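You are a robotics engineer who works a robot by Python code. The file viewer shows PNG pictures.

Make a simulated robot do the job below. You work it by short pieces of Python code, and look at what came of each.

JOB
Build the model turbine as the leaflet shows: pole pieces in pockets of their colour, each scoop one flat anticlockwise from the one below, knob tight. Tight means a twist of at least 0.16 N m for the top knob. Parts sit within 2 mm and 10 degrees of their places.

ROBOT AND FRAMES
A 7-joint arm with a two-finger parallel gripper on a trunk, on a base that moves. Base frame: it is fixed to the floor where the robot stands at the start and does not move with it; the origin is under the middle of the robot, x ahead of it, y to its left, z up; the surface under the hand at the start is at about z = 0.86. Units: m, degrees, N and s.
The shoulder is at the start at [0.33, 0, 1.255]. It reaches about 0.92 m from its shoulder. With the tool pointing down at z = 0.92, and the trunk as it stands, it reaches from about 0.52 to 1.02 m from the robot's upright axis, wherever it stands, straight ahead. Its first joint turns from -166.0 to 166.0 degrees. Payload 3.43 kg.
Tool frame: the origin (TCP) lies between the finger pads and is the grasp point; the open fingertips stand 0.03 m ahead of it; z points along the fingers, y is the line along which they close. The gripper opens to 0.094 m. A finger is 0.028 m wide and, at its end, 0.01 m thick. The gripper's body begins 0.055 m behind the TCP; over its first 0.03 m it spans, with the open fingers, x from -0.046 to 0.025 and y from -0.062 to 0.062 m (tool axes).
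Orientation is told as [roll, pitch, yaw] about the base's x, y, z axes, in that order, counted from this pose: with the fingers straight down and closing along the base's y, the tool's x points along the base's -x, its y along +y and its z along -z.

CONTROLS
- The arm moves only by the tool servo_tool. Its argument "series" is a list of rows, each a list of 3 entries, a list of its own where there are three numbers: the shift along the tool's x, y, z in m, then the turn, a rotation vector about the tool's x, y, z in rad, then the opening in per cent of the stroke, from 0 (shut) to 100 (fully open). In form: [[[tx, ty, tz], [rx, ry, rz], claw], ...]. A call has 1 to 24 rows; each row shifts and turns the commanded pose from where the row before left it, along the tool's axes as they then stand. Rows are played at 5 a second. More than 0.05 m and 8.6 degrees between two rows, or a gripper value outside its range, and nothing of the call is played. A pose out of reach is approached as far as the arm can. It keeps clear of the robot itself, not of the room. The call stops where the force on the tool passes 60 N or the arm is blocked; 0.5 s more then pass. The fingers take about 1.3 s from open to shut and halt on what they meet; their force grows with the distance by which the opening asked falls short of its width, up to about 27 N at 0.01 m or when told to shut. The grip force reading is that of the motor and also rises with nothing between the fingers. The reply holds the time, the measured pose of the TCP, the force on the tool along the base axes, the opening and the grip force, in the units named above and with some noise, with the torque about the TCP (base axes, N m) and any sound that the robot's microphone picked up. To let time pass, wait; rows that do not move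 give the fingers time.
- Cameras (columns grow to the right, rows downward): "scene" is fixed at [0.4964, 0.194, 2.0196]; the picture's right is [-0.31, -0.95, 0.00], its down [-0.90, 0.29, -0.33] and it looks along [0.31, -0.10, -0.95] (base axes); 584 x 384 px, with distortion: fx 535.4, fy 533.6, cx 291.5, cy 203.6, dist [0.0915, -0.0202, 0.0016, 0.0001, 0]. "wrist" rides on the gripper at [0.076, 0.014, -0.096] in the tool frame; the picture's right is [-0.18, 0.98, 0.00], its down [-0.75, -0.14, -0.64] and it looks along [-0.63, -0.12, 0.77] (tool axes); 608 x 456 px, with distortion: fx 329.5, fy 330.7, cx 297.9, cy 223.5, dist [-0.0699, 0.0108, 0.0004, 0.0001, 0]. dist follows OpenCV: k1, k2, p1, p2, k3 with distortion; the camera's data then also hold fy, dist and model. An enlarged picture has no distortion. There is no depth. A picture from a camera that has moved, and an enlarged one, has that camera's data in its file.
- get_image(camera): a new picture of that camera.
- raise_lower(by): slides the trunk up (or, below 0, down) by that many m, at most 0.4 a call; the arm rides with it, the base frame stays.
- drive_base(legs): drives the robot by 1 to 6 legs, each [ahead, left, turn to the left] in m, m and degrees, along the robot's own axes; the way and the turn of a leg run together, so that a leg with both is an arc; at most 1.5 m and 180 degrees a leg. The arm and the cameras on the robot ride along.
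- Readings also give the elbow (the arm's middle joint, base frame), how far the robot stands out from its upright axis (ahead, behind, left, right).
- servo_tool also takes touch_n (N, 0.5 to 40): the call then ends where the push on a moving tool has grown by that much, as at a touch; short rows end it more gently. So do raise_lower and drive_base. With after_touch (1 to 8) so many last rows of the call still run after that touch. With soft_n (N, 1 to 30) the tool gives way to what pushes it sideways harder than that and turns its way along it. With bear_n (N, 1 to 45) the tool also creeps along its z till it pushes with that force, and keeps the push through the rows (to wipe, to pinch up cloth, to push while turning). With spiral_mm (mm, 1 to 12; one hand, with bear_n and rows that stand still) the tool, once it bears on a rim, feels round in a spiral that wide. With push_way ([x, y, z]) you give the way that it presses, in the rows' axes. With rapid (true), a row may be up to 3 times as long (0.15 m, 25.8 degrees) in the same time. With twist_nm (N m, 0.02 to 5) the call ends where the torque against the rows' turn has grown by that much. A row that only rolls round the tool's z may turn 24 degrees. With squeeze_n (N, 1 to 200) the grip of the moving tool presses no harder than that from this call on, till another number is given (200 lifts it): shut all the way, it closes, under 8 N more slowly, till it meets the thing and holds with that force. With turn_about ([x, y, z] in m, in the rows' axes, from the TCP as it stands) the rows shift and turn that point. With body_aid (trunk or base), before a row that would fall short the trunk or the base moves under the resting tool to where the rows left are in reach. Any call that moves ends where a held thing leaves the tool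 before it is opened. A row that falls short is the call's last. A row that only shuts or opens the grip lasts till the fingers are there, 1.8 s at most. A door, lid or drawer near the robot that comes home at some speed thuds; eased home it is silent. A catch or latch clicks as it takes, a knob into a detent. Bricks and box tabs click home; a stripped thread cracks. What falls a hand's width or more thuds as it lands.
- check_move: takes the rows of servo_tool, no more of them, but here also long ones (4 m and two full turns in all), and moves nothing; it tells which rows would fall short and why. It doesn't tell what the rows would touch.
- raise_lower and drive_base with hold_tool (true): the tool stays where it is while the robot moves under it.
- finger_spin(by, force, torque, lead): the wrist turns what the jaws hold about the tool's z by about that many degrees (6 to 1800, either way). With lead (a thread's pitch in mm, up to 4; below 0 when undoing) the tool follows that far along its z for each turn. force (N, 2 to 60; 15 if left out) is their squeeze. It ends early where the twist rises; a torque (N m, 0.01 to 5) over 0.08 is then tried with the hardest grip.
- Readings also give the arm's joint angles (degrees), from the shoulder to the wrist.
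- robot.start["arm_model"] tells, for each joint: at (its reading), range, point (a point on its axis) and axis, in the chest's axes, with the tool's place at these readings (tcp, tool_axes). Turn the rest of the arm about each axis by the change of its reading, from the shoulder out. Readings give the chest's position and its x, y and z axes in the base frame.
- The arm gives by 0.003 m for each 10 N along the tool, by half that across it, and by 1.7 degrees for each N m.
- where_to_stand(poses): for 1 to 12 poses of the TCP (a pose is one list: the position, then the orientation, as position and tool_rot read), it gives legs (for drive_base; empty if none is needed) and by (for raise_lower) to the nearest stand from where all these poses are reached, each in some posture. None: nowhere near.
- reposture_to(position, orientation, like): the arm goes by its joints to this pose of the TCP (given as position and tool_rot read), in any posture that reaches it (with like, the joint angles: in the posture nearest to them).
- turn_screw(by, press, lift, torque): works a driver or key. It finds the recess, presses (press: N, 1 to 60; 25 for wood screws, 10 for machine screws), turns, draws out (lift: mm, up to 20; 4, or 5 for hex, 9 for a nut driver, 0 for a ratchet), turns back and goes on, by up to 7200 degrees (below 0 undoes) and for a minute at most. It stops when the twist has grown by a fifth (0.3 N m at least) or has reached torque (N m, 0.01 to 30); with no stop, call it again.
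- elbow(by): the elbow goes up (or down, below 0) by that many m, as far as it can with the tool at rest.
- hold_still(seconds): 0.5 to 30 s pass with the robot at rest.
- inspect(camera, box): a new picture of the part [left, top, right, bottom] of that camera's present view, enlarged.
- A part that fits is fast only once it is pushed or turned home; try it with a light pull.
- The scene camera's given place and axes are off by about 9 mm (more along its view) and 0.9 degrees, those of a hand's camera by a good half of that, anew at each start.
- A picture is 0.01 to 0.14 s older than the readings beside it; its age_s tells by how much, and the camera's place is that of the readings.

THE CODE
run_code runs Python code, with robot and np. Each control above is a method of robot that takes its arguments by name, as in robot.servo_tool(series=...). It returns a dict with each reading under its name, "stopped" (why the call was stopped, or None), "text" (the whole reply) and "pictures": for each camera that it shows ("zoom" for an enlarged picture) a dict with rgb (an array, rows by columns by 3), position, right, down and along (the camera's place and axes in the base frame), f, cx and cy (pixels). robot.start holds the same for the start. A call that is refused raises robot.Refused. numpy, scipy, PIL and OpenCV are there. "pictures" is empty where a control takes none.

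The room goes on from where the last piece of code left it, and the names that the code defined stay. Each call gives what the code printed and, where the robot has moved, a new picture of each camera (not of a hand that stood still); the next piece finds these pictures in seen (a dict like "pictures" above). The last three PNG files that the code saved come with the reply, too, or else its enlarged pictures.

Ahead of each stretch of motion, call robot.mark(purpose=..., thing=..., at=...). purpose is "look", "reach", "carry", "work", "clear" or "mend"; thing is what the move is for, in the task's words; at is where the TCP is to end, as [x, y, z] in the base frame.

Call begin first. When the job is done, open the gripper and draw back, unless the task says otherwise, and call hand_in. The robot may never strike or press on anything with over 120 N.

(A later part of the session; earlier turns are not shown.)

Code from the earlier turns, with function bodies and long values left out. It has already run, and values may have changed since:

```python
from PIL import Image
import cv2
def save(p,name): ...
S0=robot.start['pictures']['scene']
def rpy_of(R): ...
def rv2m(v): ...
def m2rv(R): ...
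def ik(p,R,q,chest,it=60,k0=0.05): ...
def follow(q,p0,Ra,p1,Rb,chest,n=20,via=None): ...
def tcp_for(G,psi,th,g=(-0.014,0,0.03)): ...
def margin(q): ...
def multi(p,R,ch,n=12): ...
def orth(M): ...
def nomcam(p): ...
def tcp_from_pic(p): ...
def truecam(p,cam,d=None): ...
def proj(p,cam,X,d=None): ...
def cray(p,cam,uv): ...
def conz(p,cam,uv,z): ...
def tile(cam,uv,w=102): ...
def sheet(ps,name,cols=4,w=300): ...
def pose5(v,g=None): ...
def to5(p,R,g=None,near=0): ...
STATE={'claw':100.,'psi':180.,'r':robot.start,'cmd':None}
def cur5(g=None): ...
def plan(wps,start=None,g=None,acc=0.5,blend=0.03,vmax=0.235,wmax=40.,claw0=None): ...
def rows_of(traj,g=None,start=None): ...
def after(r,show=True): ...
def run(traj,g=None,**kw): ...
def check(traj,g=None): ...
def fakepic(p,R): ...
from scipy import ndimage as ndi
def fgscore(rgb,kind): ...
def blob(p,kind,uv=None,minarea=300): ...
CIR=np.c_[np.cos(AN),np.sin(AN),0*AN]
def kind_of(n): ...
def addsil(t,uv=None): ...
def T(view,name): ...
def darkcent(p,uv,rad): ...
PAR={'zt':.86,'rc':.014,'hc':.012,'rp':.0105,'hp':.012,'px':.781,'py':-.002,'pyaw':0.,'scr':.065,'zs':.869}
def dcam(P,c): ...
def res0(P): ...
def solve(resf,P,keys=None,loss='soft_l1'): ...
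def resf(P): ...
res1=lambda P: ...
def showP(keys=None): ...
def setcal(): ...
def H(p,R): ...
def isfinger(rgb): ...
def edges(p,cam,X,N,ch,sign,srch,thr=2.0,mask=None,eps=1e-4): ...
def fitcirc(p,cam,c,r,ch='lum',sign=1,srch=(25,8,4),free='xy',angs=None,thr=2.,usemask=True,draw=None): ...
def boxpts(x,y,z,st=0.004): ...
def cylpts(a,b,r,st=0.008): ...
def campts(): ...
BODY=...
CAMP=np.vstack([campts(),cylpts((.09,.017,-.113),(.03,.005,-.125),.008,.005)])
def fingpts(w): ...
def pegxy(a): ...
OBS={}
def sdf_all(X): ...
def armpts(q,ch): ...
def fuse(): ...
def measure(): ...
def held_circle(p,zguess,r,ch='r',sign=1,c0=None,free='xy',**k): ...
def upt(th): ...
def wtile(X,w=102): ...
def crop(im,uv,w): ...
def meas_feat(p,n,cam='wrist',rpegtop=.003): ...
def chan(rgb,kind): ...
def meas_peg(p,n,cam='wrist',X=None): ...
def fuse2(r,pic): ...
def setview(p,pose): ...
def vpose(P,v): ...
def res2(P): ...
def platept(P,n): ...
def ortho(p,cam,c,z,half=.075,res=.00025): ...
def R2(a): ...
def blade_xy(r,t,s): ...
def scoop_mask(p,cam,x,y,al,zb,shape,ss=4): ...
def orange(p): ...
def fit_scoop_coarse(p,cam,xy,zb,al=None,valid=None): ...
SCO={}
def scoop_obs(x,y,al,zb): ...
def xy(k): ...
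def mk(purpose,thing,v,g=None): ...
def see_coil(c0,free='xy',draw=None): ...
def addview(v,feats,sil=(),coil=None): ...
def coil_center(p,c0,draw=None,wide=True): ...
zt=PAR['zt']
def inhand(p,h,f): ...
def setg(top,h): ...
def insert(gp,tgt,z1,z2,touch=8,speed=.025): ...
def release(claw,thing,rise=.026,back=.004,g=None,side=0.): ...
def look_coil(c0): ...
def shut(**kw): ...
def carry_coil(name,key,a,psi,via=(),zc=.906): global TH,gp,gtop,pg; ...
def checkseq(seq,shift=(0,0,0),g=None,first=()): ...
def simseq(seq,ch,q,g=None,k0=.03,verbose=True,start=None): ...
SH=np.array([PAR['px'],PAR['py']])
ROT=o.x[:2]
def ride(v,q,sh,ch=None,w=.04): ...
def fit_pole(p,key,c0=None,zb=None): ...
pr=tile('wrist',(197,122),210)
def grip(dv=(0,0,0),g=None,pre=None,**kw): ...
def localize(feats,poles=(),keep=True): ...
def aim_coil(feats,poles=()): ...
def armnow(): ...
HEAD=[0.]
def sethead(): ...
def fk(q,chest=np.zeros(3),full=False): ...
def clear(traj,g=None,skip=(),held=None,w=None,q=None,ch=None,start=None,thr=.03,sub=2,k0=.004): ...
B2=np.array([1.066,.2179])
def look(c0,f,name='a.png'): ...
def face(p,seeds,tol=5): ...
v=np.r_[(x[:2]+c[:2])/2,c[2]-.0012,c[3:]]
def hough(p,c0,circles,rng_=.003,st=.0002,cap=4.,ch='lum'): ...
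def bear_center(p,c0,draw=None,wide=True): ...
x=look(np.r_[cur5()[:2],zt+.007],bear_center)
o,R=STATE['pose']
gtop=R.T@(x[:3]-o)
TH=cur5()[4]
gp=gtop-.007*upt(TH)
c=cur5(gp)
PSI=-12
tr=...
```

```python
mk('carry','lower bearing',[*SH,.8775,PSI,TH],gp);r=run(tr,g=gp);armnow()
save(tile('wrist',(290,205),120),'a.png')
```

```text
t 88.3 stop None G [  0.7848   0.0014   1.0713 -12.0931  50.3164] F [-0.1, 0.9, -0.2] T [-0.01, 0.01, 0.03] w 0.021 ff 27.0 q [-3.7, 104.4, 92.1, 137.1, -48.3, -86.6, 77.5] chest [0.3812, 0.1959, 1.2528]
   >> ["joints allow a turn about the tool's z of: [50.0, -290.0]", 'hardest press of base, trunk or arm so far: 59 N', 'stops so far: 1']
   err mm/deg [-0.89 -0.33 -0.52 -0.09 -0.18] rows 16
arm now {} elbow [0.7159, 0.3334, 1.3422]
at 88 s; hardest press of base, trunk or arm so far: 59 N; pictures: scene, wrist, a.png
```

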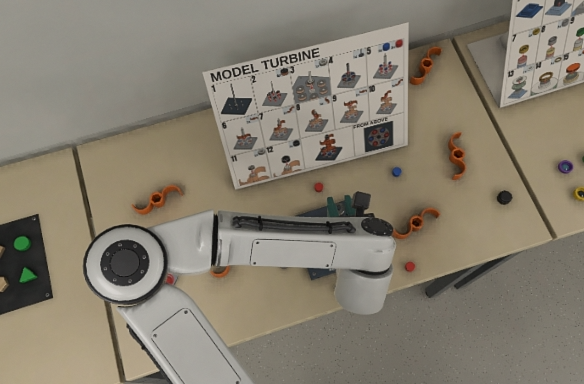

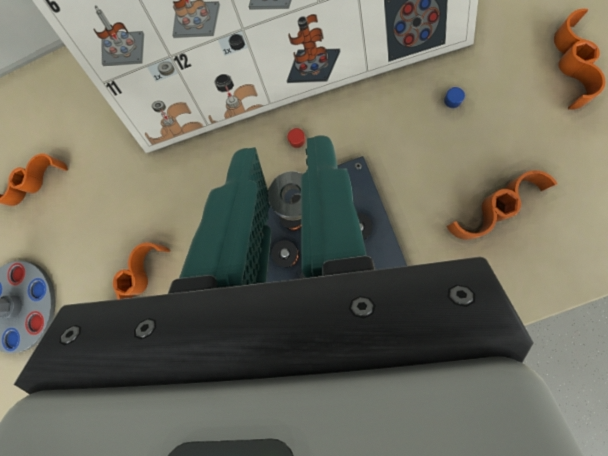

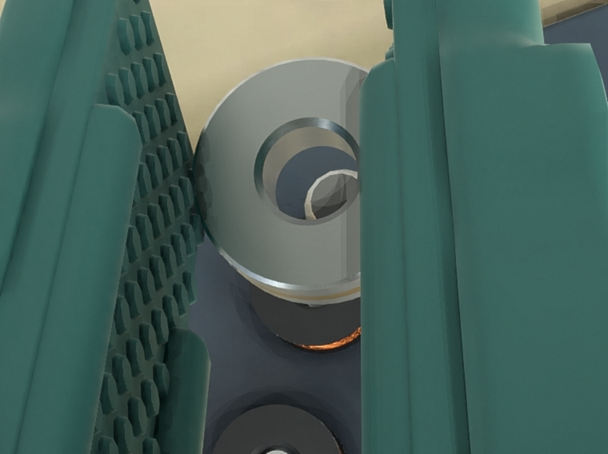

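```python
o,R=localize(['sFR'],['rM','blM'])
p=tile('wrist',(293,195));setview(p,STATE['pose']);d=p['rgb'].copy()
x,i=bear_center(p,o+R@gtop,draw=d,wide=False);print(x,i['n'],i['rms'],o+R@gtop,SH)
def dots(d,p,X,col=(255,0,0)):
    for q in proj(p,'wrist',X): cv2.circle(d,(int(round(q[0])),int(round(q[1]))),0,col,-1)
for rr,z in((.0030,PAR['ztop']),(.004,PAR['ztop']-.0012)): dots(d,p,np.r_[SH,z]+rr*CIR)
Image.fromarray(d[130:330,200:420]).resize((1100,1000),Image.LANCZOS).save('a.png')
p0=T('w0','top');setview(p0,vpose(PAR,'w0'));d=p0['rgb'].copy()
for rr,z in((.0030,PAR['ztop']),(.004,PAR['ztop']-.0012),(.004,PAR['ztop']-.013)): dots(d,p0,np.r_[SH,z]+rr*CIR[::3])
Image.fromarray(d[200:330,250:400]).resize((900,780),Image.LANCZOS).save('c.png')
```

```text
sFR [ 0.44 -1.18] 0.0 99 0
  view w12 shift [-0.25  0.78 -0.02  0.07  0.03  0.04] res [-0.1  0.3] sil px 0.78
[0.7835 0.0027 1.0774 0.0051] 71 0.10717676776533454 [0.7835 0.0027 1.0774] [0.7846 0.0022]
at 88 s; hardest press of base, trunk or arm so far: 59 N; pictures: b.png, a.png, c.png
```

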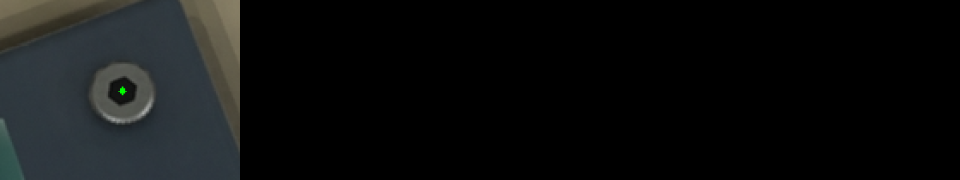

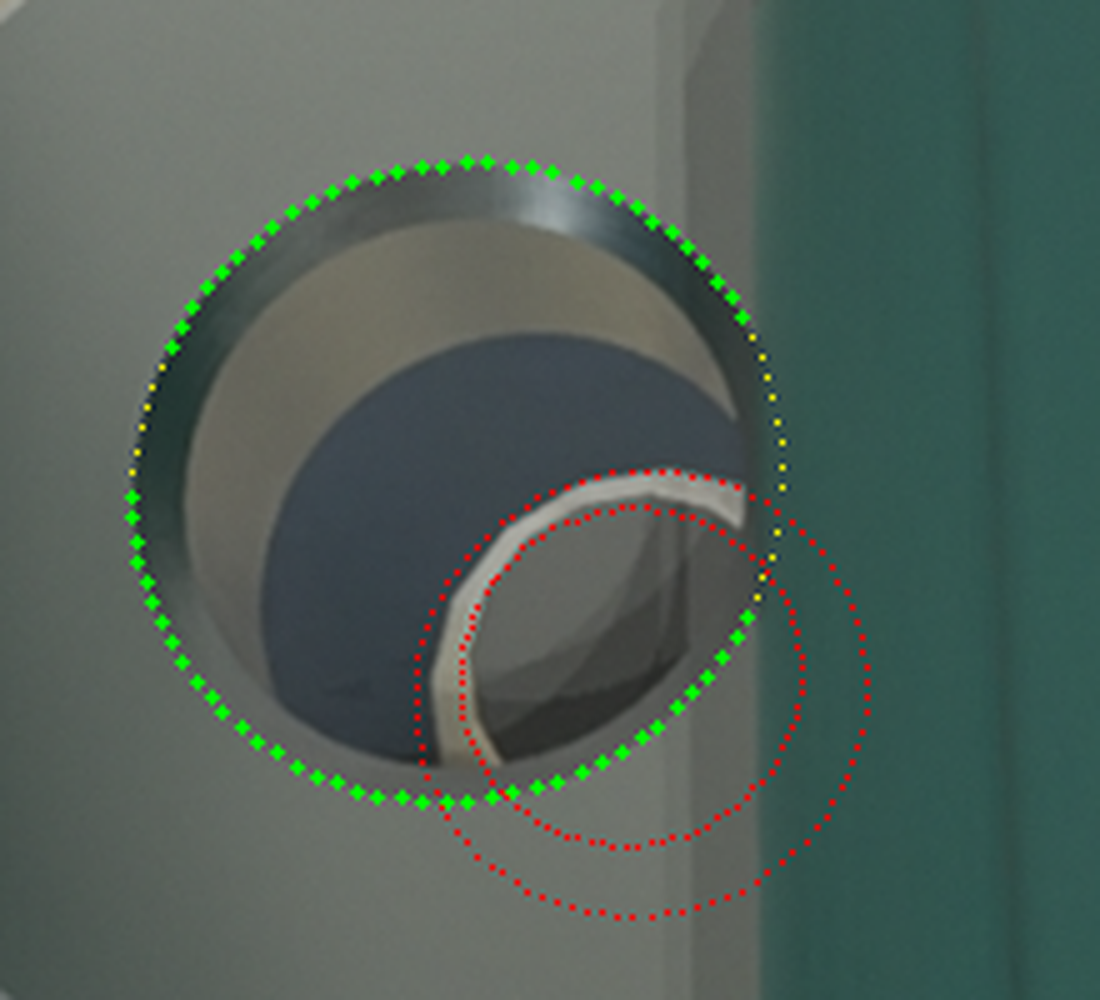

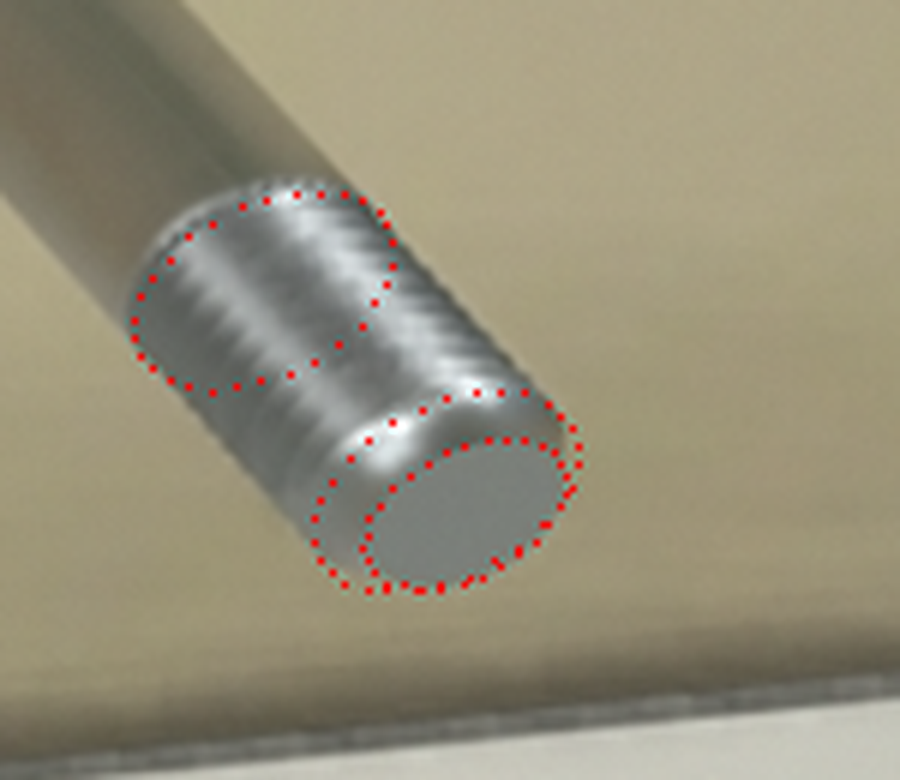

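```python
gp=setg(x[:3],.007)
r=insert(gp,SH+[.0001,-.0002],1.064,1.036,touch=7)
save(tile('wrist',(293,185),120),'a.png')
```

```text
from [  0.7835   0.0027   1.0704 -12.0545  50.2676] to [0.7847 0.002 ] 1.036
t 89.8 stop stopped in row 5: the force on the tool changed by as much as was asked; the commanded pose now lies on the row's line, as far along as the tool got G [  0.7871   0.0007   1.0589 -12.0898  50.2801] F [-0.4, -0.1, 0.5] T [0.0, -0.02, 0.0] w 0.021 ff 27.3 q [-3.1, 103.0, 94.0, 136.8, -46.1, -86.7, 77.0] chest [0.3812, 0.1959, 1.2527]
   >> ["joints allow a turn about the tool's z of: [50.0, -300.0]", 'hardest press of base, trunk or arm so far: 59 N', 'stops so far: 1', "stopped in row 5: the force on the tool changed by as much as was asked; the commanded pose now lies on the row's line, as far along as the tool got"]
   err mm/deg [ 1.32 -0.94 22.02 -0.04  0.01] rows 8
  now [  0.786    0.0011   1.058  -12.0898  50.2801]
at 90 s; hardest press of base, trunk or arm so far: 59 N; pictures: scene, wrist, a.png
```

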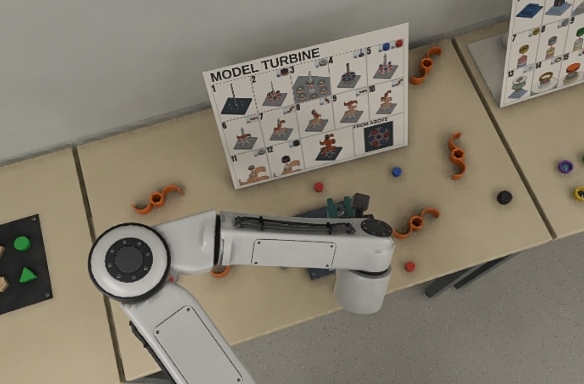

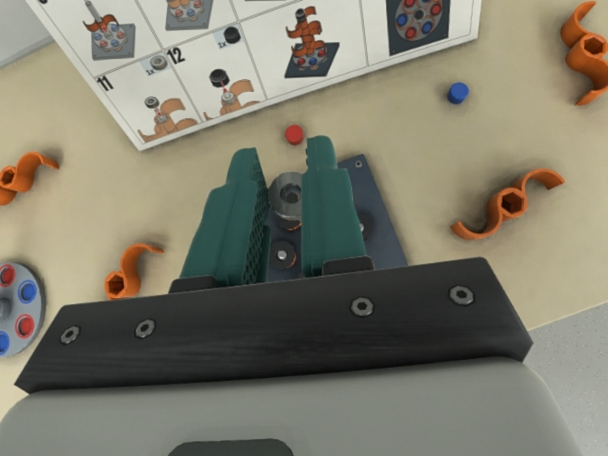

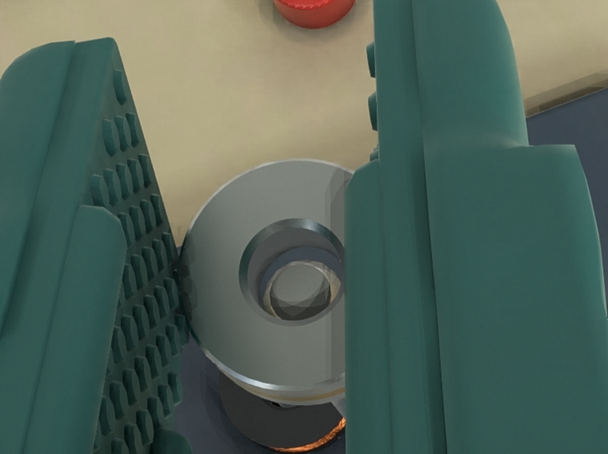

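```python
def rel_shaft(circles=((.003,0),(.0039,-.0015))):
    p=tile('wrist',(293,195));setview(p,STATE['pose']);d=p['rgb'].copy();o,R=STATE['pose']
    x,i=bear_center(p,o+R@gtop,draw=d,wide=False)
    return p,d,x
p,d,x=rel_shaft();print(x)
y,i=fitcirc(p,'wrist',np.r_[SH,PAR['ztop']],.003,'lum',0,free='xy',srch=(8,4,3),thr=.5,draw=d,usemask=False);print(y,i['n'],(y[:2]-x[:2])*1000)
Image.fromarray(d[130:330,200:420]).resize((1100,1000),Image.LANCZOS).save('a.png')
```

```text
[0.7861 0.0011 1.065  0.0051]
[0.7847 0.0021 1.0592 0.003 ] 25 [-1.4026  1.0034]
at 90 s; hardest press of base, trunk or arm so far: 59 N; pictures: a.png
```

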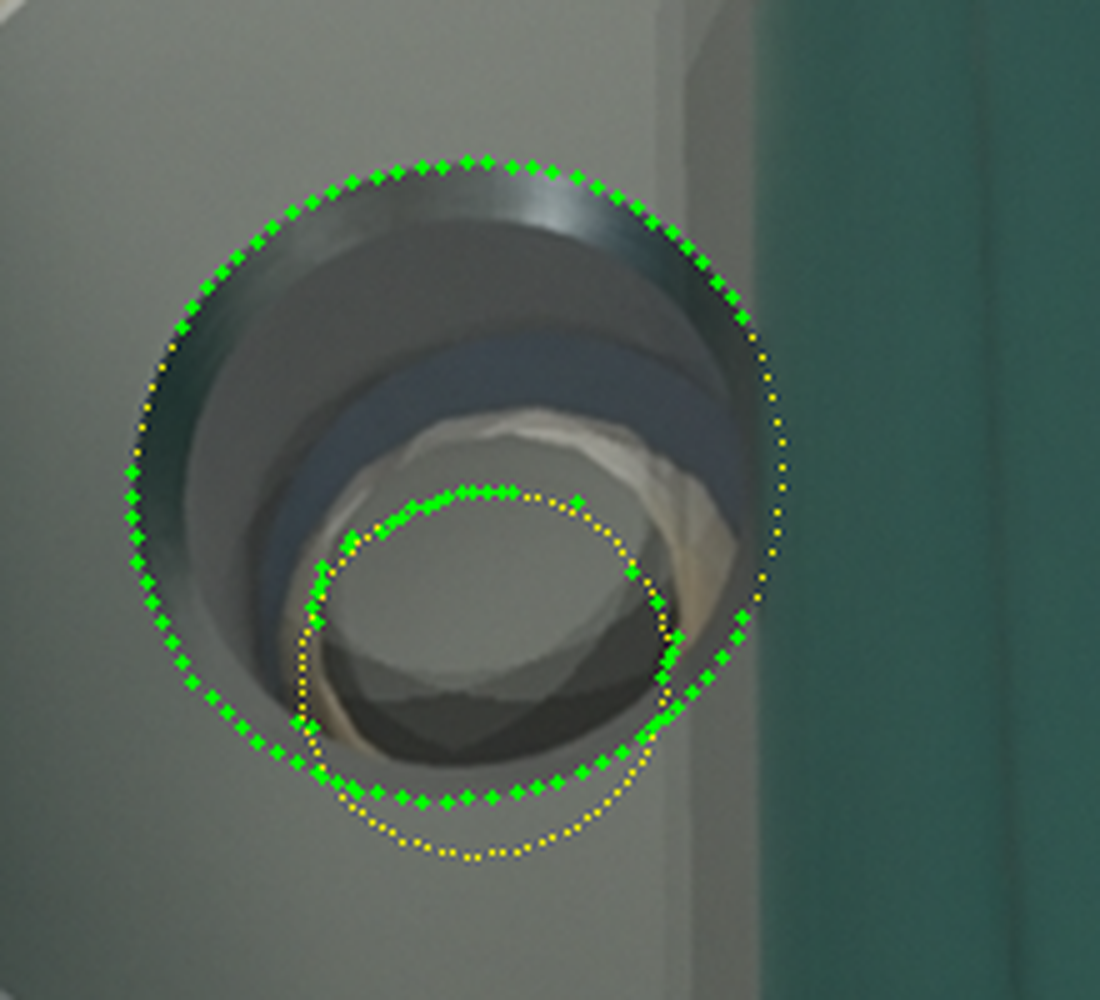

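```python
c=cur5(gp)
tr=plan([dict(v=[c[0]-.0003,c[1]+.0003,c[2]-.024,c[3],c[4]],speed=.02)],g=gp)
r=run(tr,g=gp,soft_n=2,touch_n=15);print(cur5(gp))
save(tile('wrist',(293,185),120),'a.png')
```

```text
t 91.8 stop None G [  0.7866   0.0011   1.0352 -12.0904  50.2831] F [0.0, -0.4, 0.0] T [0.0, 0.02, 0.03] w 0.021 ff 26.8 q [-2.2, 100.6, 97.5, 136.8, -42.0, -87.1, 75.8] chest [0.3812, 0.1959, 1.2528]
   >> ["joints allow a turn about the tool's z of: [60.0, -340.0]", 'hardest press of base, trunk or arm so far: 59 N', 'stops so far: 1']
   err mm/deg [-0.23  0.11  0.34 -0.    0.  ] rows 7
[  0.7855   0.0015   1.0344 -12.0904  50.2831]
at 92 s; hardest press of base, trunk or arm so far: 59 N; pictures: scene, wrist, a.png
```

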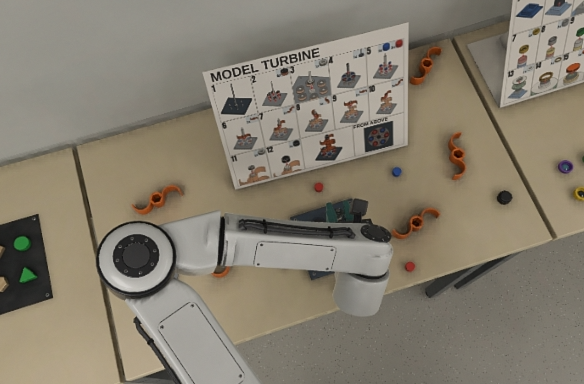

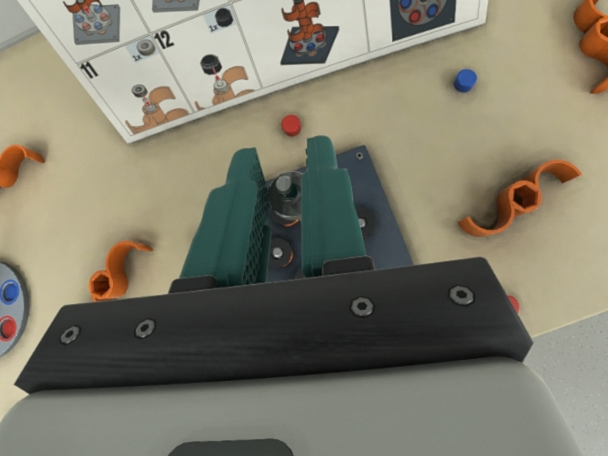

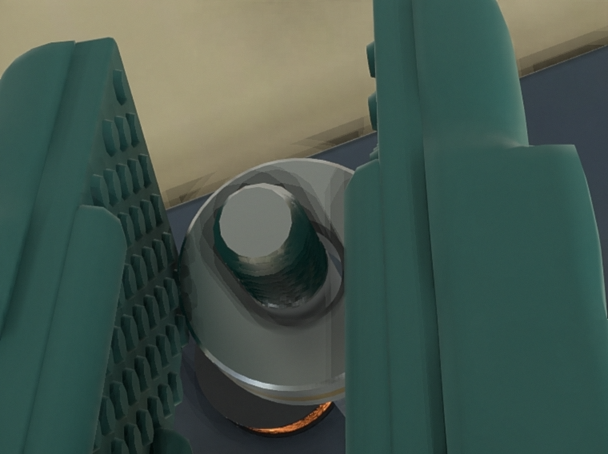

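```python
c=cur5(gp)
tr=plan([dict(v=[c[0]-.0003,c[1],.890,c[3],c[4]],speed=.06,blend=0),dict(v=[c[0]-.0003,c[1],.8775,c[3],c[4]],speed=.025)],g=gp)
clear(tr,g=gp,w=.021,thr=.02)
r=run(tr,g=gp,soft_n=2);print(cur5(gp))
save(tile('wrist',(293,185),160),'a.png')
```

```text
clear: fing-shaft 0@14, fing-peg-90 4@14, fing-plate 6@14, fing-peg90 6@14, fing-peg-150 8@14, fing-peg30 9@14, fing-peg150 13@14, fing-peg-30 14@14, cam-shaft 15@10, fing-table 19@14 | ik 0.0000 margin 10 min j1 -2 (j2 100) min|j6| 86 max j4 137 end [  2.  84. 118. 129. -17. -86.  71.]
t 95.2 stop None G [  0.7867   0.0007   0.878  -12.006   50.3867] F [-0.8, 0.9, 1.9] T [0.0, 0.0, 0.03] w 0.021 ff 26.5 q [1.7, 84.3, 118.0, 129.2, -17.3, -85.7, 70.6] chest [0.3811, 0.1959, 1.2528]
   >> ["joints allow a turn about the tool's z of: [140.0, -340.0]", 'hardest press of base, trunk or arm so far: 59 N', 'stops so far: 1']
   err mm/deg [ 0.41 -0.37 -0.31  0.08  0.1 ] rows 15
[  0.7856   0.0011   0.8772 -12.006   50.3867]
at 95 s; hardest press of base, trunk or arm so far: 59 N; pictures: scene, wrist, a.png
```

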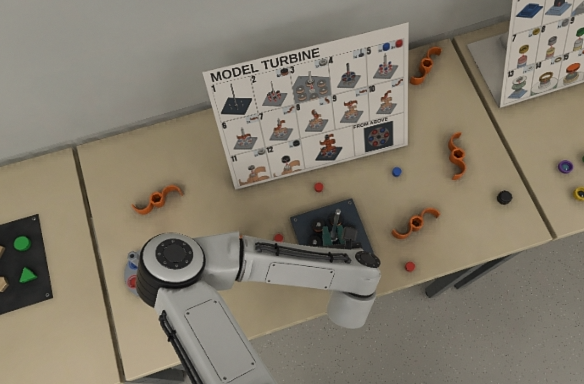

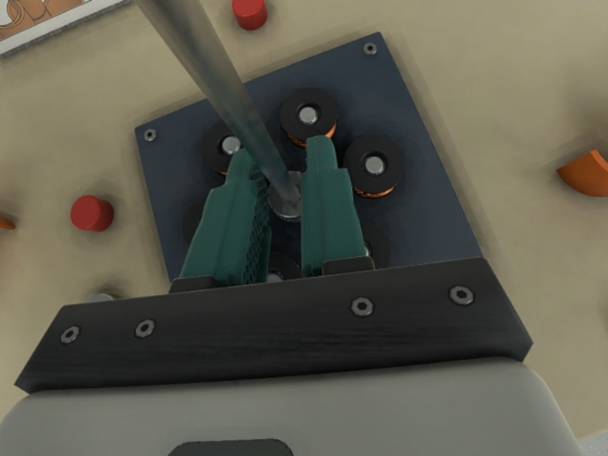

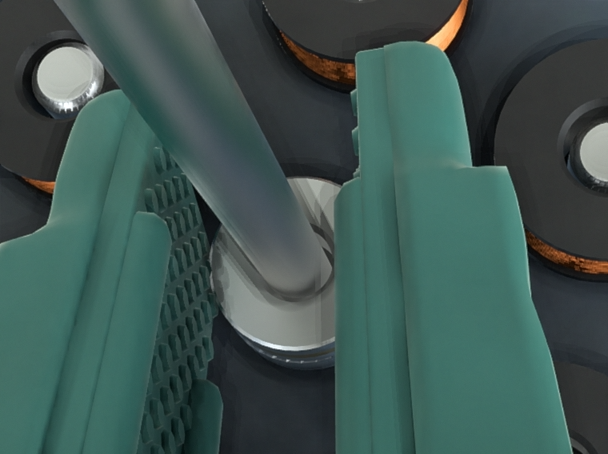

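```python
c=cur5();f=R2(c[3])[:,0]
e=np.r_[c[:2]-.04*f,c[2]+.034,c[3:]]
mk('clear','lower bearing',e)
tr=np.vstack([np.r_[c,28],plan([dict(v=[c[0]-.002*f[0],c[1]-.002*f[1],c[2]+.024,c[3],c[4]],claw=28,blend=.012),dict(v=e,claw=34)],claw0=28)])
clear(tr[1:],thr=.015)
r=run(tr)
OBS['shaft']=[(*SH,.004,1.059),(*SH,.011,.8845)]
save(tile('wrist',(290,130),140),'a.png')
qn=np.radians(r['joint angles']);chn=np.array(r['chest position'])
print('left sweep');simseq([[*(SH-.041*R2(p_+40)[:,0]),.9,p_,50] for p_ in(-30,-60,-80,-100,-120,-140)],chn,qn,k0=.004)
print('right sweep');simseq([[*(SH-.041*R2(p_+40)[:,0]),.9,p_,50] for p_ in(0,15,30,45,60)],chn,qn,k0=.02)
print('s3');simseq([[.85,.2,.95,-15,50],[.993,.35,.875,-20,50],[.993,.35,.875,-35,50],[.993,.35,.875,-50,50]],chn,qn,k0=.004);
```

```text
clear: fing-peg-90 2@0, fing-shaft 5@0, fing-peg90 5@0, fing-plate 10@0, fing-peg30 11@0, fing-peg-150 11@0 | ik 0.0000 margin 9 min j1 1 (j2 86) min|j6| 86 max j4 138 end [  2.  86. 115. 138. -20. -94.  69.]
t 97.1 stop None G [  0.7468   0.0094   0.9125 -12.0386  50.3145] F [0.1, 0.4, 0.7] T [-0.03, 0.06, -0.02] w 0.035 ff 0.1 q [1.7, 85.7, 115.4, 138.1, -20.1, -94.0, 69.3] chest [0.3812, 0.1959, 1.2528]
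   >> ["joints allow a turn about the tool's z of: [150.0, -330.0]", 'hardest press of base, trunk or arm so far: 59 N', 'stops so far: 1']
   err mm/deg [-0.84  0.33  0.47 -0.03 -0.07] rows 5
left sweep
[  0.7443  -0.0049   0.9    -30.      50.    ] [ -2.  91. 121. 139. -14. -74.  76.] err 0.000 margin 8 min|j6| 74 elbow [0.728  0.3318 1.2415]
[  0.7461   0.0163   0.9    -60.      50.    ] [-10. 103. 129. 136.   1. -34.  82.] err 0.000 margin 8 min|j6| 34 elbow [0.6971 0.3833 1.3166]
[  0.7532   0.0286   0.9    -80.      50.    ] [-14. 106. 129. 128.  13.  -7.  84.] err 0.000 margin 12 min|j6| 7 elbow [0.6831 0.4003 1.3305]
[   0.7641    0.0378    0.9    -100.       50.    ] [-15. 102. 125. 117.  22.  20.  88.] err 0.000 margin 18 min|j6| 1 elbow [0.6814 0.4092 1.3109]
[   0.7775    0.0426    0.9    -120.       50.    ] [-12.  97. 120. 104.  28.  45.  96.] err 0.000 margin 23 min|j6| 25 elbow [0.6965 0.3929 1.28  ]
[   0.7917    0.0426    0.9    -140.       50.    ] [ -5.  93. 116.  90.  32.  67. 106.] err 0.000 margin 28 min|j6| 49 elbow [0.7209 0.3493 1.254 ]
right sweep
[ 0.7532 -0.0241  0.9     0.     50.    ] [  10.   78.  110.  129.  -24. -105.   65.] err 0.000 margin 10 min|j6| 98 elbow [0.7393 0.2519 1.1664]
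[ 0.7611 -0.0313  0.9    15.     50.    ] [  16.   75.  105.  120.  -28. -115.   59.] err 0.000 margin 0 min|j6| 108 elbow [0.7374 0.2149 1.1453]
[ 0.7706 -0.0363  0.9    30.     50.    ] [  24.   80.  107.  107.  -42. -115.   44.] err 0.006 margin 0 min|j6| 115 elbow [0.745  0.164  1.1789]
[ 0.7811 -0.0386  0.9    45.     50.    ] [  29.   83.  108.   95.  -53. -115.   35.] err 0.002 margin 0 min|j6| 115 elbow [0.7437 0.1328 1.1937]
[ 0.7917 -0.0381  0.9    60.     50.    ] [  32.   84.  109.   83.  -63. -115.   29.] err 0.001 margin 0 min|j6| 115 elbow [0.7404 0.1127 1.1991]
s3
[  0.85   0.2    0.95 -15.    50.  ] [-29. 109. 121. 133. -18. -47.  76.] err 0.000 margin 7 min|j6| 47 elbow [0.6165 0.4672 1.353 ]
[  0.993   0.35    0.875 -20.     50.   ] [-28. 100. 132.  91.  -6.  -7.  77.] err 0.000 margin 15 min|j6| 7 elbow [0.6265 0.4733 1.2957]
[  0.993   0.35    0.875 -35.     50.   ] [-30.  98. 129.  84.   3.  11.  81.] err 0.000 margin 16 min|j6| 2 elbow [0.6195 0.4813 1.2792]
[  0.993   0.35    0.875 -50.     50.   ] [-30.  93. 125.  74.  10.  30.  86.] err 0.000 margin 19 min|j6| 15 elbow [0.6224 0.4801 1.2536]
at 97 s; hardest press of base, trunk or arm so far: 59 N; pictures: scene, wrist, a.png
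```

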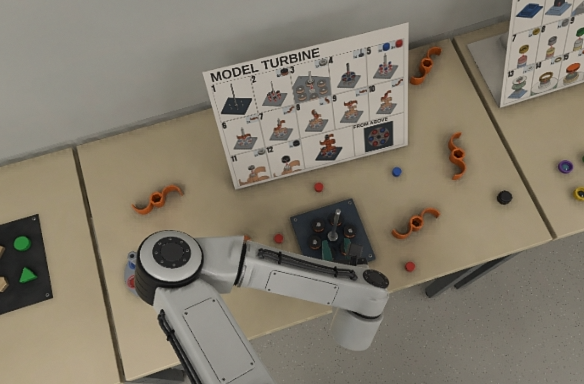

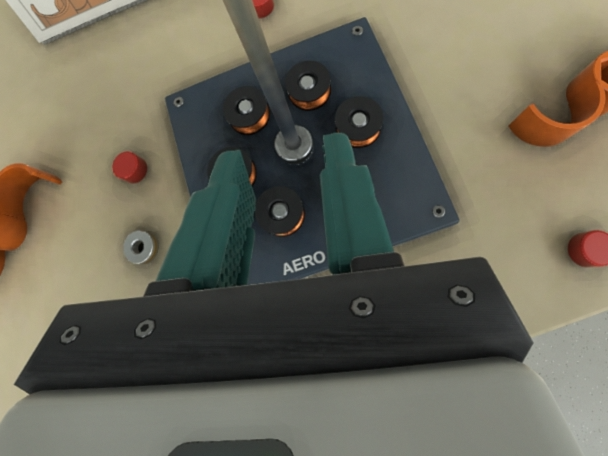

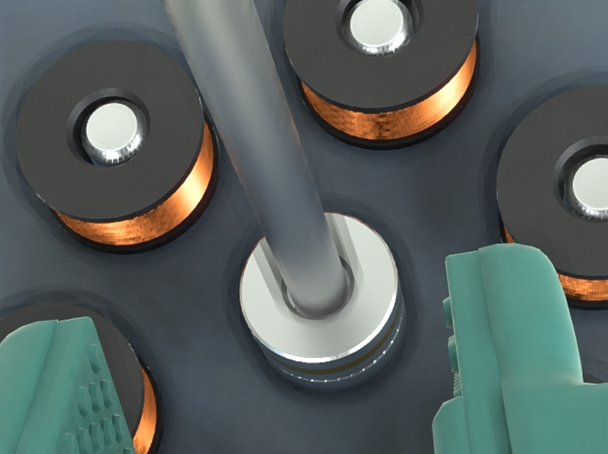

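```python
def chan(rgb,kind,_c=chan):
    if kind=='sat':
        a=rgb.astype(np.float32);return 200*(a.max(2)-a.min(2))/(a.max(2)+10)
    return _c(rgb,kind)
def fit_rotor(p,c,yaw,cam='wrist',free=('x','y','yaw'),srch=(14,6,3),draw=None,tilt=(0,0),rr=.0144,rp=.041,skip=()):
    P=dict(x=c[0],y=c[1],z=c[2],yaw=np.radians(yaw),tx=tilt[0],ty=tilt[1],rr=rr,rp=rp);m=isfinger(p['rgb'])
    E=CIR[::2];K=[k for k in range(6) if k not in skip];N=np.vstack([E]*len(K))
    def model(P):
        L=np.vstack([P['rp']*np.array([np.cos(P['yaw']+k*np.pi/3),np.sin(P['yaw']+k*np.pi/3),0])+P['rr']*E for k in K])
        return L@rv2m([P['tx'],P['ty'],0]).T+[P['x'],P['y'],P['z']]
    for sr in srch:
        i,f,n=edges(p,cam,model(P),N,'sat',-1,sr,3.,m)
        rs=lambda Q:((proj(p,cam,model(Q)[i])-f)*n).sum(1)
        s,sd_=solve(rs,P,list(free),loss='soft_l1' if sr>8 else 'cauchy')
    if draw is not None:
        for q in f: cv2.circle(draw,(int(round(q[0])),int(round(q[1]))),0,(0,255,0),-1)
    g_=np.abs(s.fun)<1.2;P['yaw']=np.degrees(P['yaw']);return P,dict(n=int(g_.sum()),rms=round(float(np.sqrt(np.mean(s.fun[g_]**2))),2),sd={k:round(v,5) for k,v in sd_.items()})
d=pr['rgb'].copy()
for fr in(('x','y','yaw','rr','rp'),('x','y','z','yaw','rr'),('x','y','z','yaw','rr','tx','ty')):
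    P_,i=fit_rotor(pr,[*ROT,zt+.008],44,free=fr,draw=d);print({k:round(v,5) for k,v in P_.items()},i)
ps_=T('s0','rotor');P2,i=fit_rotor(ps_,[*ROT,zt+.008],44,cam='scene',free=('x','y','yaw','rr','rp'),srch=(5,3));print({k:round(v,5) for k,v in P2.items()},i)
P_,i=fit_rotor(pr,[*ROT,zt+.008],44,free=('x','y','yaw','rr','rp'));ROT=np.array([P_['x'],P_['y']]);RY=P_['yaw']
f=R2(RY)[:,0];ZR=.899
pre=[*(ROT-.04*f),ZR+.004,RY,50];v=[*(ROT+.002*f),ZR,RY,50]
tr=plan([dict(v=[.735,.08,.925,0,50],claw=38,blend=.04),dict(v=[*(ROT-.085*f),.92,RY,50],claw=42,blend=.05),dict(v=v,speed=.09)],vmax=.22,wmax=36)
q=clear(tr);check(tr)
tr2=plan([dict(v=[*v[:2],.97,RY,50],claw=0,blend=.04),dict(v=[.83,.2,1.115,5,50],blend=.08),dict(v=[*SH,1.13,-35,50],blend=.02),dict(v=[*SH,1.11,-35,50],blend=0),dict(v=[*SH,.924,-35,50])],start=v)
clear(tr2,q=q,start=v,w=.018,skip=('rotor',));check(np.vstack([tr,tr2]));
```

```text
{'x': np.float64(0.83681), 'y': np.float64(0.40234), 'z': np.float64(0.86749), 'yaw': np.float64(43.71646), 'tx': 0, 'ty': 0, 'rr': np.float64(0.01445), 'rp': np.float64(0.04093)} {'n': 219, 'rms': 0.1, 'sd': {'x': np.float64(3e-05), 'y': np.float64(3e-05), 'yaw': np.float64(0.00069), 'rr': np.float64(2e-05), 'rp': np.float64(3e-05)}}
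{'x': np.float64(0.83687), 'y': np.float64(0.40261), 'z': np.float64(0.86712), 'yaw': np.float64(43.71646), 'tx': 0, 'ty': 0, 'rr': np.float64(0.01447), 'rp': 0.041} {'n': 219, 'rms': 0.1, 'sd': {'x': np.float64(4e-05), 'y': np.float64(0.0001), 'z': np.float64(0.00014), 'yaw': np.float64(0.00069), 'rr': np.float64(2e-05)}}
{'x': np.float64(0.83688), 'y': np.float64(0.40262), 'z': np.float64(0.8671), 'yaw': np.float64(43.73539), 'tx': np.float64(0.00037), 'ty': np.float64(0.00073), 'rr': np.float64(0.01447), 'rp': 0.041} {'n': 219, 'rms': 0.1, 'sd': {'x': np.float64(4e-05), 'y': np.float64(0.00012), 'z': np.float64(0.00017), 'yaw': np.float64(0.00095), 'rr': np.float64(2e-05), 'tx': np.float64(0.0016), 'ty': np.float64(0.00158)}}
{'x': np.float64(0.83644), 'y': np.float64(0.40215), 'z': np.float64(0.86749), 'yaw': np.float64(43.71899), 'tx': 0, 'ty': 0, 'rr': np.float64(0.0145), 'rp': np.float64(0.04096)} {'n': 245, 'rms': 0.05, 'sd': {'x': np.float64(3e-05), 'y': np.float64(3e-05), 'yaw': np.float64(0.00082), 'rr': np.float64(2e-05), 'rp': np.float64(3e-05)}}
clear: fing-rotor 9@14, fing-shaft 21@0, body-rotor 27@14, fing-peg150 29@0, fing-peg-150 29@0 | ik 0.0000 margin 3 min j1 -40 (j2 93) min|j6| 81 max j4 144 end [-40.  93. 118. 120. -29. -81.  63.]
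check: every row is in reach
clear: fing-shaft 5@14, cam-shaft 24@18 | ik 0.0000 margin 8 min j1 -42 (j2 102) min|j6| 54 max j4 139 end [-14.  88. 112. 134. -21. -61.  97.]
check: every row is in reach
at 97 s; hardest press of base, trunk or arm so far: 59 N; pictures: scene, wrist
```

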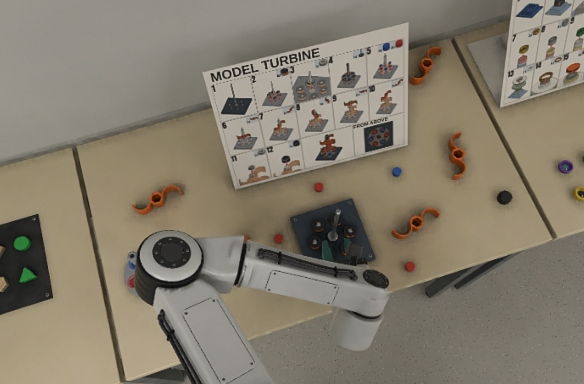

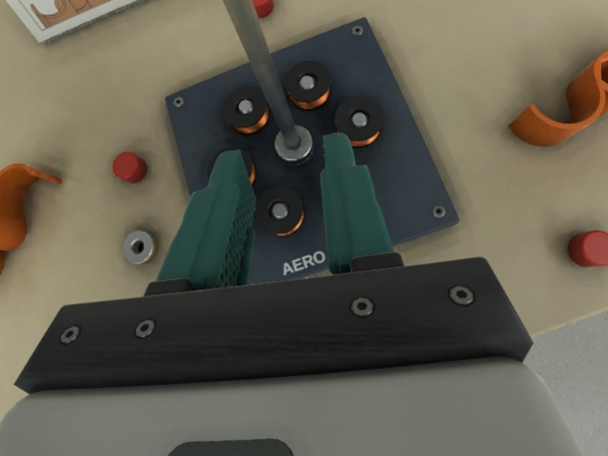

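```python
p=STATE['w1']
for z in(.1,.25,.4): print(z,[conz(p,'wrist',uv,z)[:2] for uv in((205,5),(190,85),(150,103),(85,68))])
for z in(0,.3): print('legs',z,[conz(S0,'scene',uv,z)[:2] for uv in((428,293),(213,368),(180,378))])
h0=HEAD[0]
for dh in(15,22):
    HEAD[0]=h0+np.radians(dh);q=np.radians(STATE['r']['joint angles']);q[0]+=np.radians(dh)
    q=clear(tr,q=q);q=clear(tr2,q=q,start=v,w=.018,skip=('rotor',))
    simseq([[.72,.1,.93,-10,50],[*xy('blL'),.93,65,50],[*xy('blL'),.863,65,50]],chn,q,k0=.004,start=tr2[-1][:5])
HEAD[0]=h0
```

```text
0.1 [array([0.1888, 0.0682]), array([ 0.1896, -0.1807]), array([ 0.0617, -0.2731]), array([-0.1907, -0.2169])]
0.25 [array([0.2509, 0.0348]), array([ 0.2516, -0.1812]), array([ 0.1406, -0.2614]), array([-0.0785, -0.2127])]
0.4 [array([0.313 , 0.0013]), array([ 0.3137, -0.1818]), array([ 0.2195, -0.2498]), array([ 0.0338, -0.2084])]
legs 0 [array([ 0.6854, -0.3981]), array([0.676 , 0.4378]), array([0.6808, 0.5573])]
legs 0.3 [array([ 0.6579, -0.3127]), array([0.6499, 0.3992]), array([0.6541, 0.501 ])]
clear: fing-rotor 9@14, fing-shaft 21@0, body-rotor 27@14, fing-peg150 29@0, fing-peg-150 29@0 | ik 0.0000 margin 3 min j1 -25 (j2 93) min|j6| 81 max j4 144 end [-25.  93. 118. 120. -29. -81.  63.]
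clear: fing-shaft 5@14, cam-shaft 24@18 | ik 0.0000 margin 8 min j1 -27 (j2 102) min|j6| 54 max j4 139 end [  1.  88. 112. 134. -21. -61.  97.]
[  0.72   0.1    0.93 -10.    50.  ] [ -8.  80. 115. 147. -14. -93.  84.] err 0.036 margin 0 min|j6| 66 elbow [0.6504 0.4409 1.1729]
[ 0.7037  0.3873  0.93   65.     50.    ] [ -30.   85.  113.  137.  -34. -114.   49.] err 0.043 margin 0 min|j6| 96 elbow [0.5394 0.5305 1.2085]
[ 0.7037  0.3873  0.863  65.     50.    ] [ -29.   80.  121.  131.  -25. -110.   47.] err 0.000 margin 3 min|j6| 110 elbow [0.5434 0.5208 1.1687]
clear: fing-rotor 9@14, fing-shaft 21@0, body-rotor 27@14, fing-peg150 29@0, fing-peg-150 29@0 | ik 0.0000 margin 3 min j1 -18 (j2 93) min|j6| 81 max j4 144 end [-18.  93. 118. 120. -29. -81.  63.]
clear: fing-shaft 5@14, cam-shaft 24@18 | ik 0.0000 margin 8 min j1 -20 (j2 102) min|j6| 54 max j4 139 end [  8.  88. 112. 134. -21. -61.  97.]
[  0.72   0.1    0.93 -10.    50.  ] [ -1.  80. 115. 147. -14. -93.  84.] err 0.036 margin 0 min|j6| 66 elbow [0.6504 0.4409 1.1729]
[ 0.7037  0.3873  0.93   65.     50.    ] [ -23.   85.  113.  137.  -34. -114.   49.] err 0.043 margin 0 min|j6| 96 elbow [0.5394 0.5305 1.2085]
[ 0.7037  0.3873  0.863  65.     50.    ] [ -22.   80.  121.  131.  -25. -110.   47.] err 0.000 margin 3 min|j6| 110 elbow [0.5434 0.5208 1.1687]
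at 97 s; hardest press of base, trunk or arm so far: 59 N; pictures: none, as the robot has not moved
```

```python
def simdrive(leg,show=True,w=.04):
    r=STATE['r'];q=np.radians(r['joint angles']);h0=HEAD[0];ch=np.array(r['chest position']);B=ch[:2]-.33*np.array([np.cos(h0),np.sin(h0)])
    c=cur5();loc=R2(-np.degrees(h0))@(c[:2]-B);h=h0;m={};n=30
    for i in range(n):
        dh=np.radians(leg[2])/n;B=B+R2(np.degrees(h+dh/2))@np.array(leg[:2])/n;h+=dh
        HEAD[0]=h;chn=np.r_[B+.33*np.array([np.cos(h),np.sin(h)]),ch[2]];v=np.r_[B+R2(np.degrees(h))@loc,c[2],c[3]+np.degrees(h-h0),c[4]]
        p,R=pose5(v);X=np.vstack([fingpts(w)@R.T+p,BODY@R.T+p,CAMP@R.T+p,armpts(q,chn)])
        for k,d in sdf_all(X).items(): m[k]=min(m.get(k,9),d)
    HEAD[0]=h0
    if show: print('drive: base',B,'chest',chn,'hand',v,{k:round(d*1000) for k,d in m.items() if d<.05})
    return h,chn,v,q
def pocket(a,r_=.041): return SH+r_*R2(a)[:,0]
h,chn,v1,q=simdrive([-.042,-.071,20]);HEAD[0]=h
tr=plan([dict(v=[*(ROT-.085*f),.92,RY,50],claw=42,blend=.05),dict(v=v,speed=.09)],start=v1)
q=clear(tr,q=q,ch=chn,start=v1);q=clear(tr2,q=q,ch=chn,start=v,w=.018,skip=('rotor',))
simseq([[*pocket(145,.06),.94,-35,50],[*xy('blF'),.863,-40,50],[*pocket(85),.9,-75,50],[*xy('rM'),.863,-100,50],[*pocket(25),.9,-125,50],[*xy('rL'),.863,-60,50],[*pocket(145),.9,-35,50],[.74,.15,.93,10,50],[*xy('blL'),.863,60,50],[.72,.15,.93,15,50],[*pocket(205),.9,-3,50]],chn,q,k0=.004,start=tr2[-1][:5])
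sethead()
```

```text
drive: base [ 0.0873 -0.0239] chest [0.3218 0.2082 1.2528] hand [ 0.7291  0.158   0.9125  7.9614 50.3145] {'bF': 47, 'shaft': 19, 'peg90': 34, 'peg150': 29, 'peg-150': 29, 'peg-90': 46, 'plate': 40}
clear: fing-rotor 9@10, body-rotor 27@11 | ik 0.0000 margin 9 min j1 -16 (j2 87) min|j6| 81 max j4 138 end [-16.  87. 111. 109. -29. -81.  72.]
clear: fing-shaft 5@14, cam-shaft 24@18 | ik 0.0000 margin 17 min j1 -18 (j2 95) min|j6| 54 max j4 128 end [  5.  83. 106. 123. -28. -54. 109.]
[  0.7355   0.0367   0.94   -35.      50.    ] [ -2.  85. 107. 134. -27. -58. 108.] err 0.000 margin 13 min|j6| 55 elbow [0.5997 0.4523 1.2066]
[  0.6747   0.0249   0.863  -40.      50.    ] [ -4.  74. 120. 136. -11. -58. 109.] err 0.000 margin 11 min|j6| 58 elbow [0.5797 0.4503 1.1354]
[  0.7882   0.0431   0.9    -75.      50.    ] [ 11. 105. 130. 107. -21.   7. 111.] err 0.000 margin 13 min|j6| 0 elbow [0.6411 0.3857 1.3271]
[   0.9094   -0.0093    0.863  -100.       50.    ] [ 34.  91. 133.  54.  -1.  52. 104.] err 0.000 margin 12 min|j6| 14 elbow [0.6916 0.2511 1.2349]
[   0.8218    0.0196    0.9    -125.       50.    ] [ 30.  98. 132.  68.   5.  64. 115.] err 0.000 margin 14 min|j6| 55 elbow [0.6876 0.2744 1.2791]
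[  0.8207   0.1161   0.863  -60.      50.    ] [  2.  99. 130. 104. -19.   1. 111.] err 0.000 margin 13 min|j6| 1 elbow [0.6134 0.4382 1.2844]
[  0.751    0.0258   0.9    -35.      50.    ] [  1.  82. 111. 129. -21. -55. 106.] err 0.000 margin 18 min|j6| 8 elbow [0.6094 0.4354 1.1852]
[ 0.74  0.15  0.93 10.   50.  ] [  -6.   72.  104.  138.  -18. -100.   88.] err 0.000 margin 9 min|j6| 60 elbow [0.573  0.4535 1.1277]
[ 0.7037  0.3873  0.863  60.     50.    ] [ -29.   67.  110.  127.  -13. -110.   72.] err 0.000 margin 5 min|j6| 102 elbow [0.4487 0.5205 1.0937]
[ 0.72  0.15  0.93 15.   50.  ] [  -3.   69.  104.  140.  -16. -108.   84.] err 0.000 margin 4 min|j6| 108 elbow [0.5791 0.4393 1.114 ]
[ 0.7475 -0.0151  0.9    -3.     50.    ] [ 19.  66. 100. 125. -14. -99.  90.] err 0.000 margin 7 min|j6| 99 elbow [0.6388 0.3221 1.0936]
at 97 s; hardest press of base, trunk or arm so far: 59 N; pictures: none, as the robot has not moved
```

```python
mk('reach','rotor',v)
r=robot.drive_base(legs=[[-.042,-.071,20]]);STATE['psi']+=20;after(r);sethead();print(r['robot x, y, heading'])
pre=[*(ROT-.035*f),ZR+.003,RY,50]
tr=plan([dict(v=[*(ROT-.10*f),.918,RY,50],claw=42,blend=.05),dict(v=v,speed=.09)])
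q=clear(tr);rc=check(tr)
```

```text
t 98.7 stop None G [ 0.7322  0.1543  0.9126  7.5152 50.3933] F [-1.1, 0.0, 0.1] T [0.02, -0.01, 0.02] w 0.0321 ff 0.0 q [1.6, 85.8, 115.4, 138.1, -20.1, -93.9, 69.3] chest [0.3241, 0.2078, 1.2525]
   >> ['hardest press of base, trunk or arm so far: 59 N', 'stops so far: 1']
[0.085, -0.0261, 44.1]
clear: fing-rotor 9@11, body-rotor 27@12 | ik 0.0000 margin 9 min j1 -17 (j2 87) min|j6| 81 max j4 138 end [-17.  87. 111. 110. -29. -81.  72.]
check: every row is in reach
at 99 s; hardest press of base, trunk or arm so far: 59 N; pictures: scene, wrist
```

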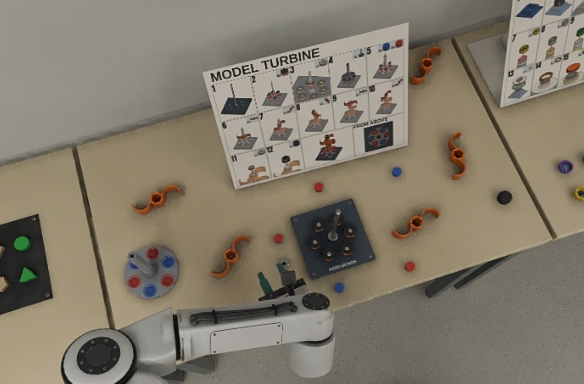

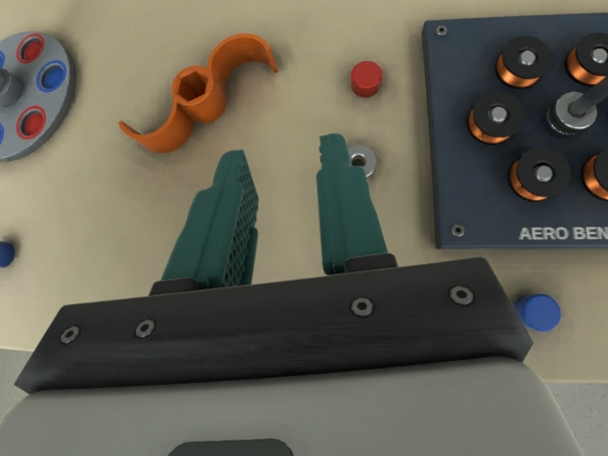

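```python
psL=tile('wrist',(198,92),190);setview(psL,STATE['pose'])
print(fit_scoop_coarse(psL,'wrist',SCO['sL'],zt),SCO['sL'])
r=run(tr);armnow()
p=tile('wrist',(290,190),330);setview(p,STATE['pose']);d=p['rgb'].copy()
P_,i=fit_rotor(p,[*ROT,zt+.0077],RY,free=('x','y','z','yaw'),draw=d,rr=.01447);print({k:round(v,5) for k,v in P_.items()},i);save(dict(rgb=d),'a.png')
c=cur5();print(R2(-c[3])@(c[:2]-[P_['x'],P_['y']])*1000,c[3]-P_['yaw'])
```

```text
(array([  0.8139,   0.2267, 113.5535]), np.float64(0.010155175755723403)) [  0.8128   0.228  113.4904]
t 101.7 stop None G [ 0.8378  0.4028  0.8995 43.6071 49.9904] F [0.1, 0.0, -0.6] T [0.0, 0.0, -0.02] w 0.039 ff 0.0 q [-16.7, 87.6, 111.8, 109.9, -29.3, -81.1, 71.9] chest [0.3245, 0.2076, 1.2533]
   >> ["joints allow a turn about the tool's z of: [130.0, -330.0]", 'hardest press of base, trunk or arm so far: 59 N', 'stops so far: 1']
   err mm/deg [-0.41 -0.95  0.49 -0.11 -0.01] rows 13
arm now {} elbow [0.5347, 0.5133, 1.226]
{'x': np.float64(0.83775), 'y': np.float64(0.40204), 'z': np.float64(0.86712), 'yaw': np.float64(43.72726), 'tx': 0, 'ty': 0, 'rr': 0.01447, 'rp': 0.041} {'n': 87, 'rms': 0.09, 'sd': {'x': np.float64(6e-05), 'y': np.float64(7e-05), 'z': np.float64(0.00022), 'yaw': np.float64(0.0013)}}
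[0.5711 0.4688] -0.12019528145453506
at 102 s; hardest press of base, trunk or arm so far: 59 N; pictures: scene, wrist, a.png
```

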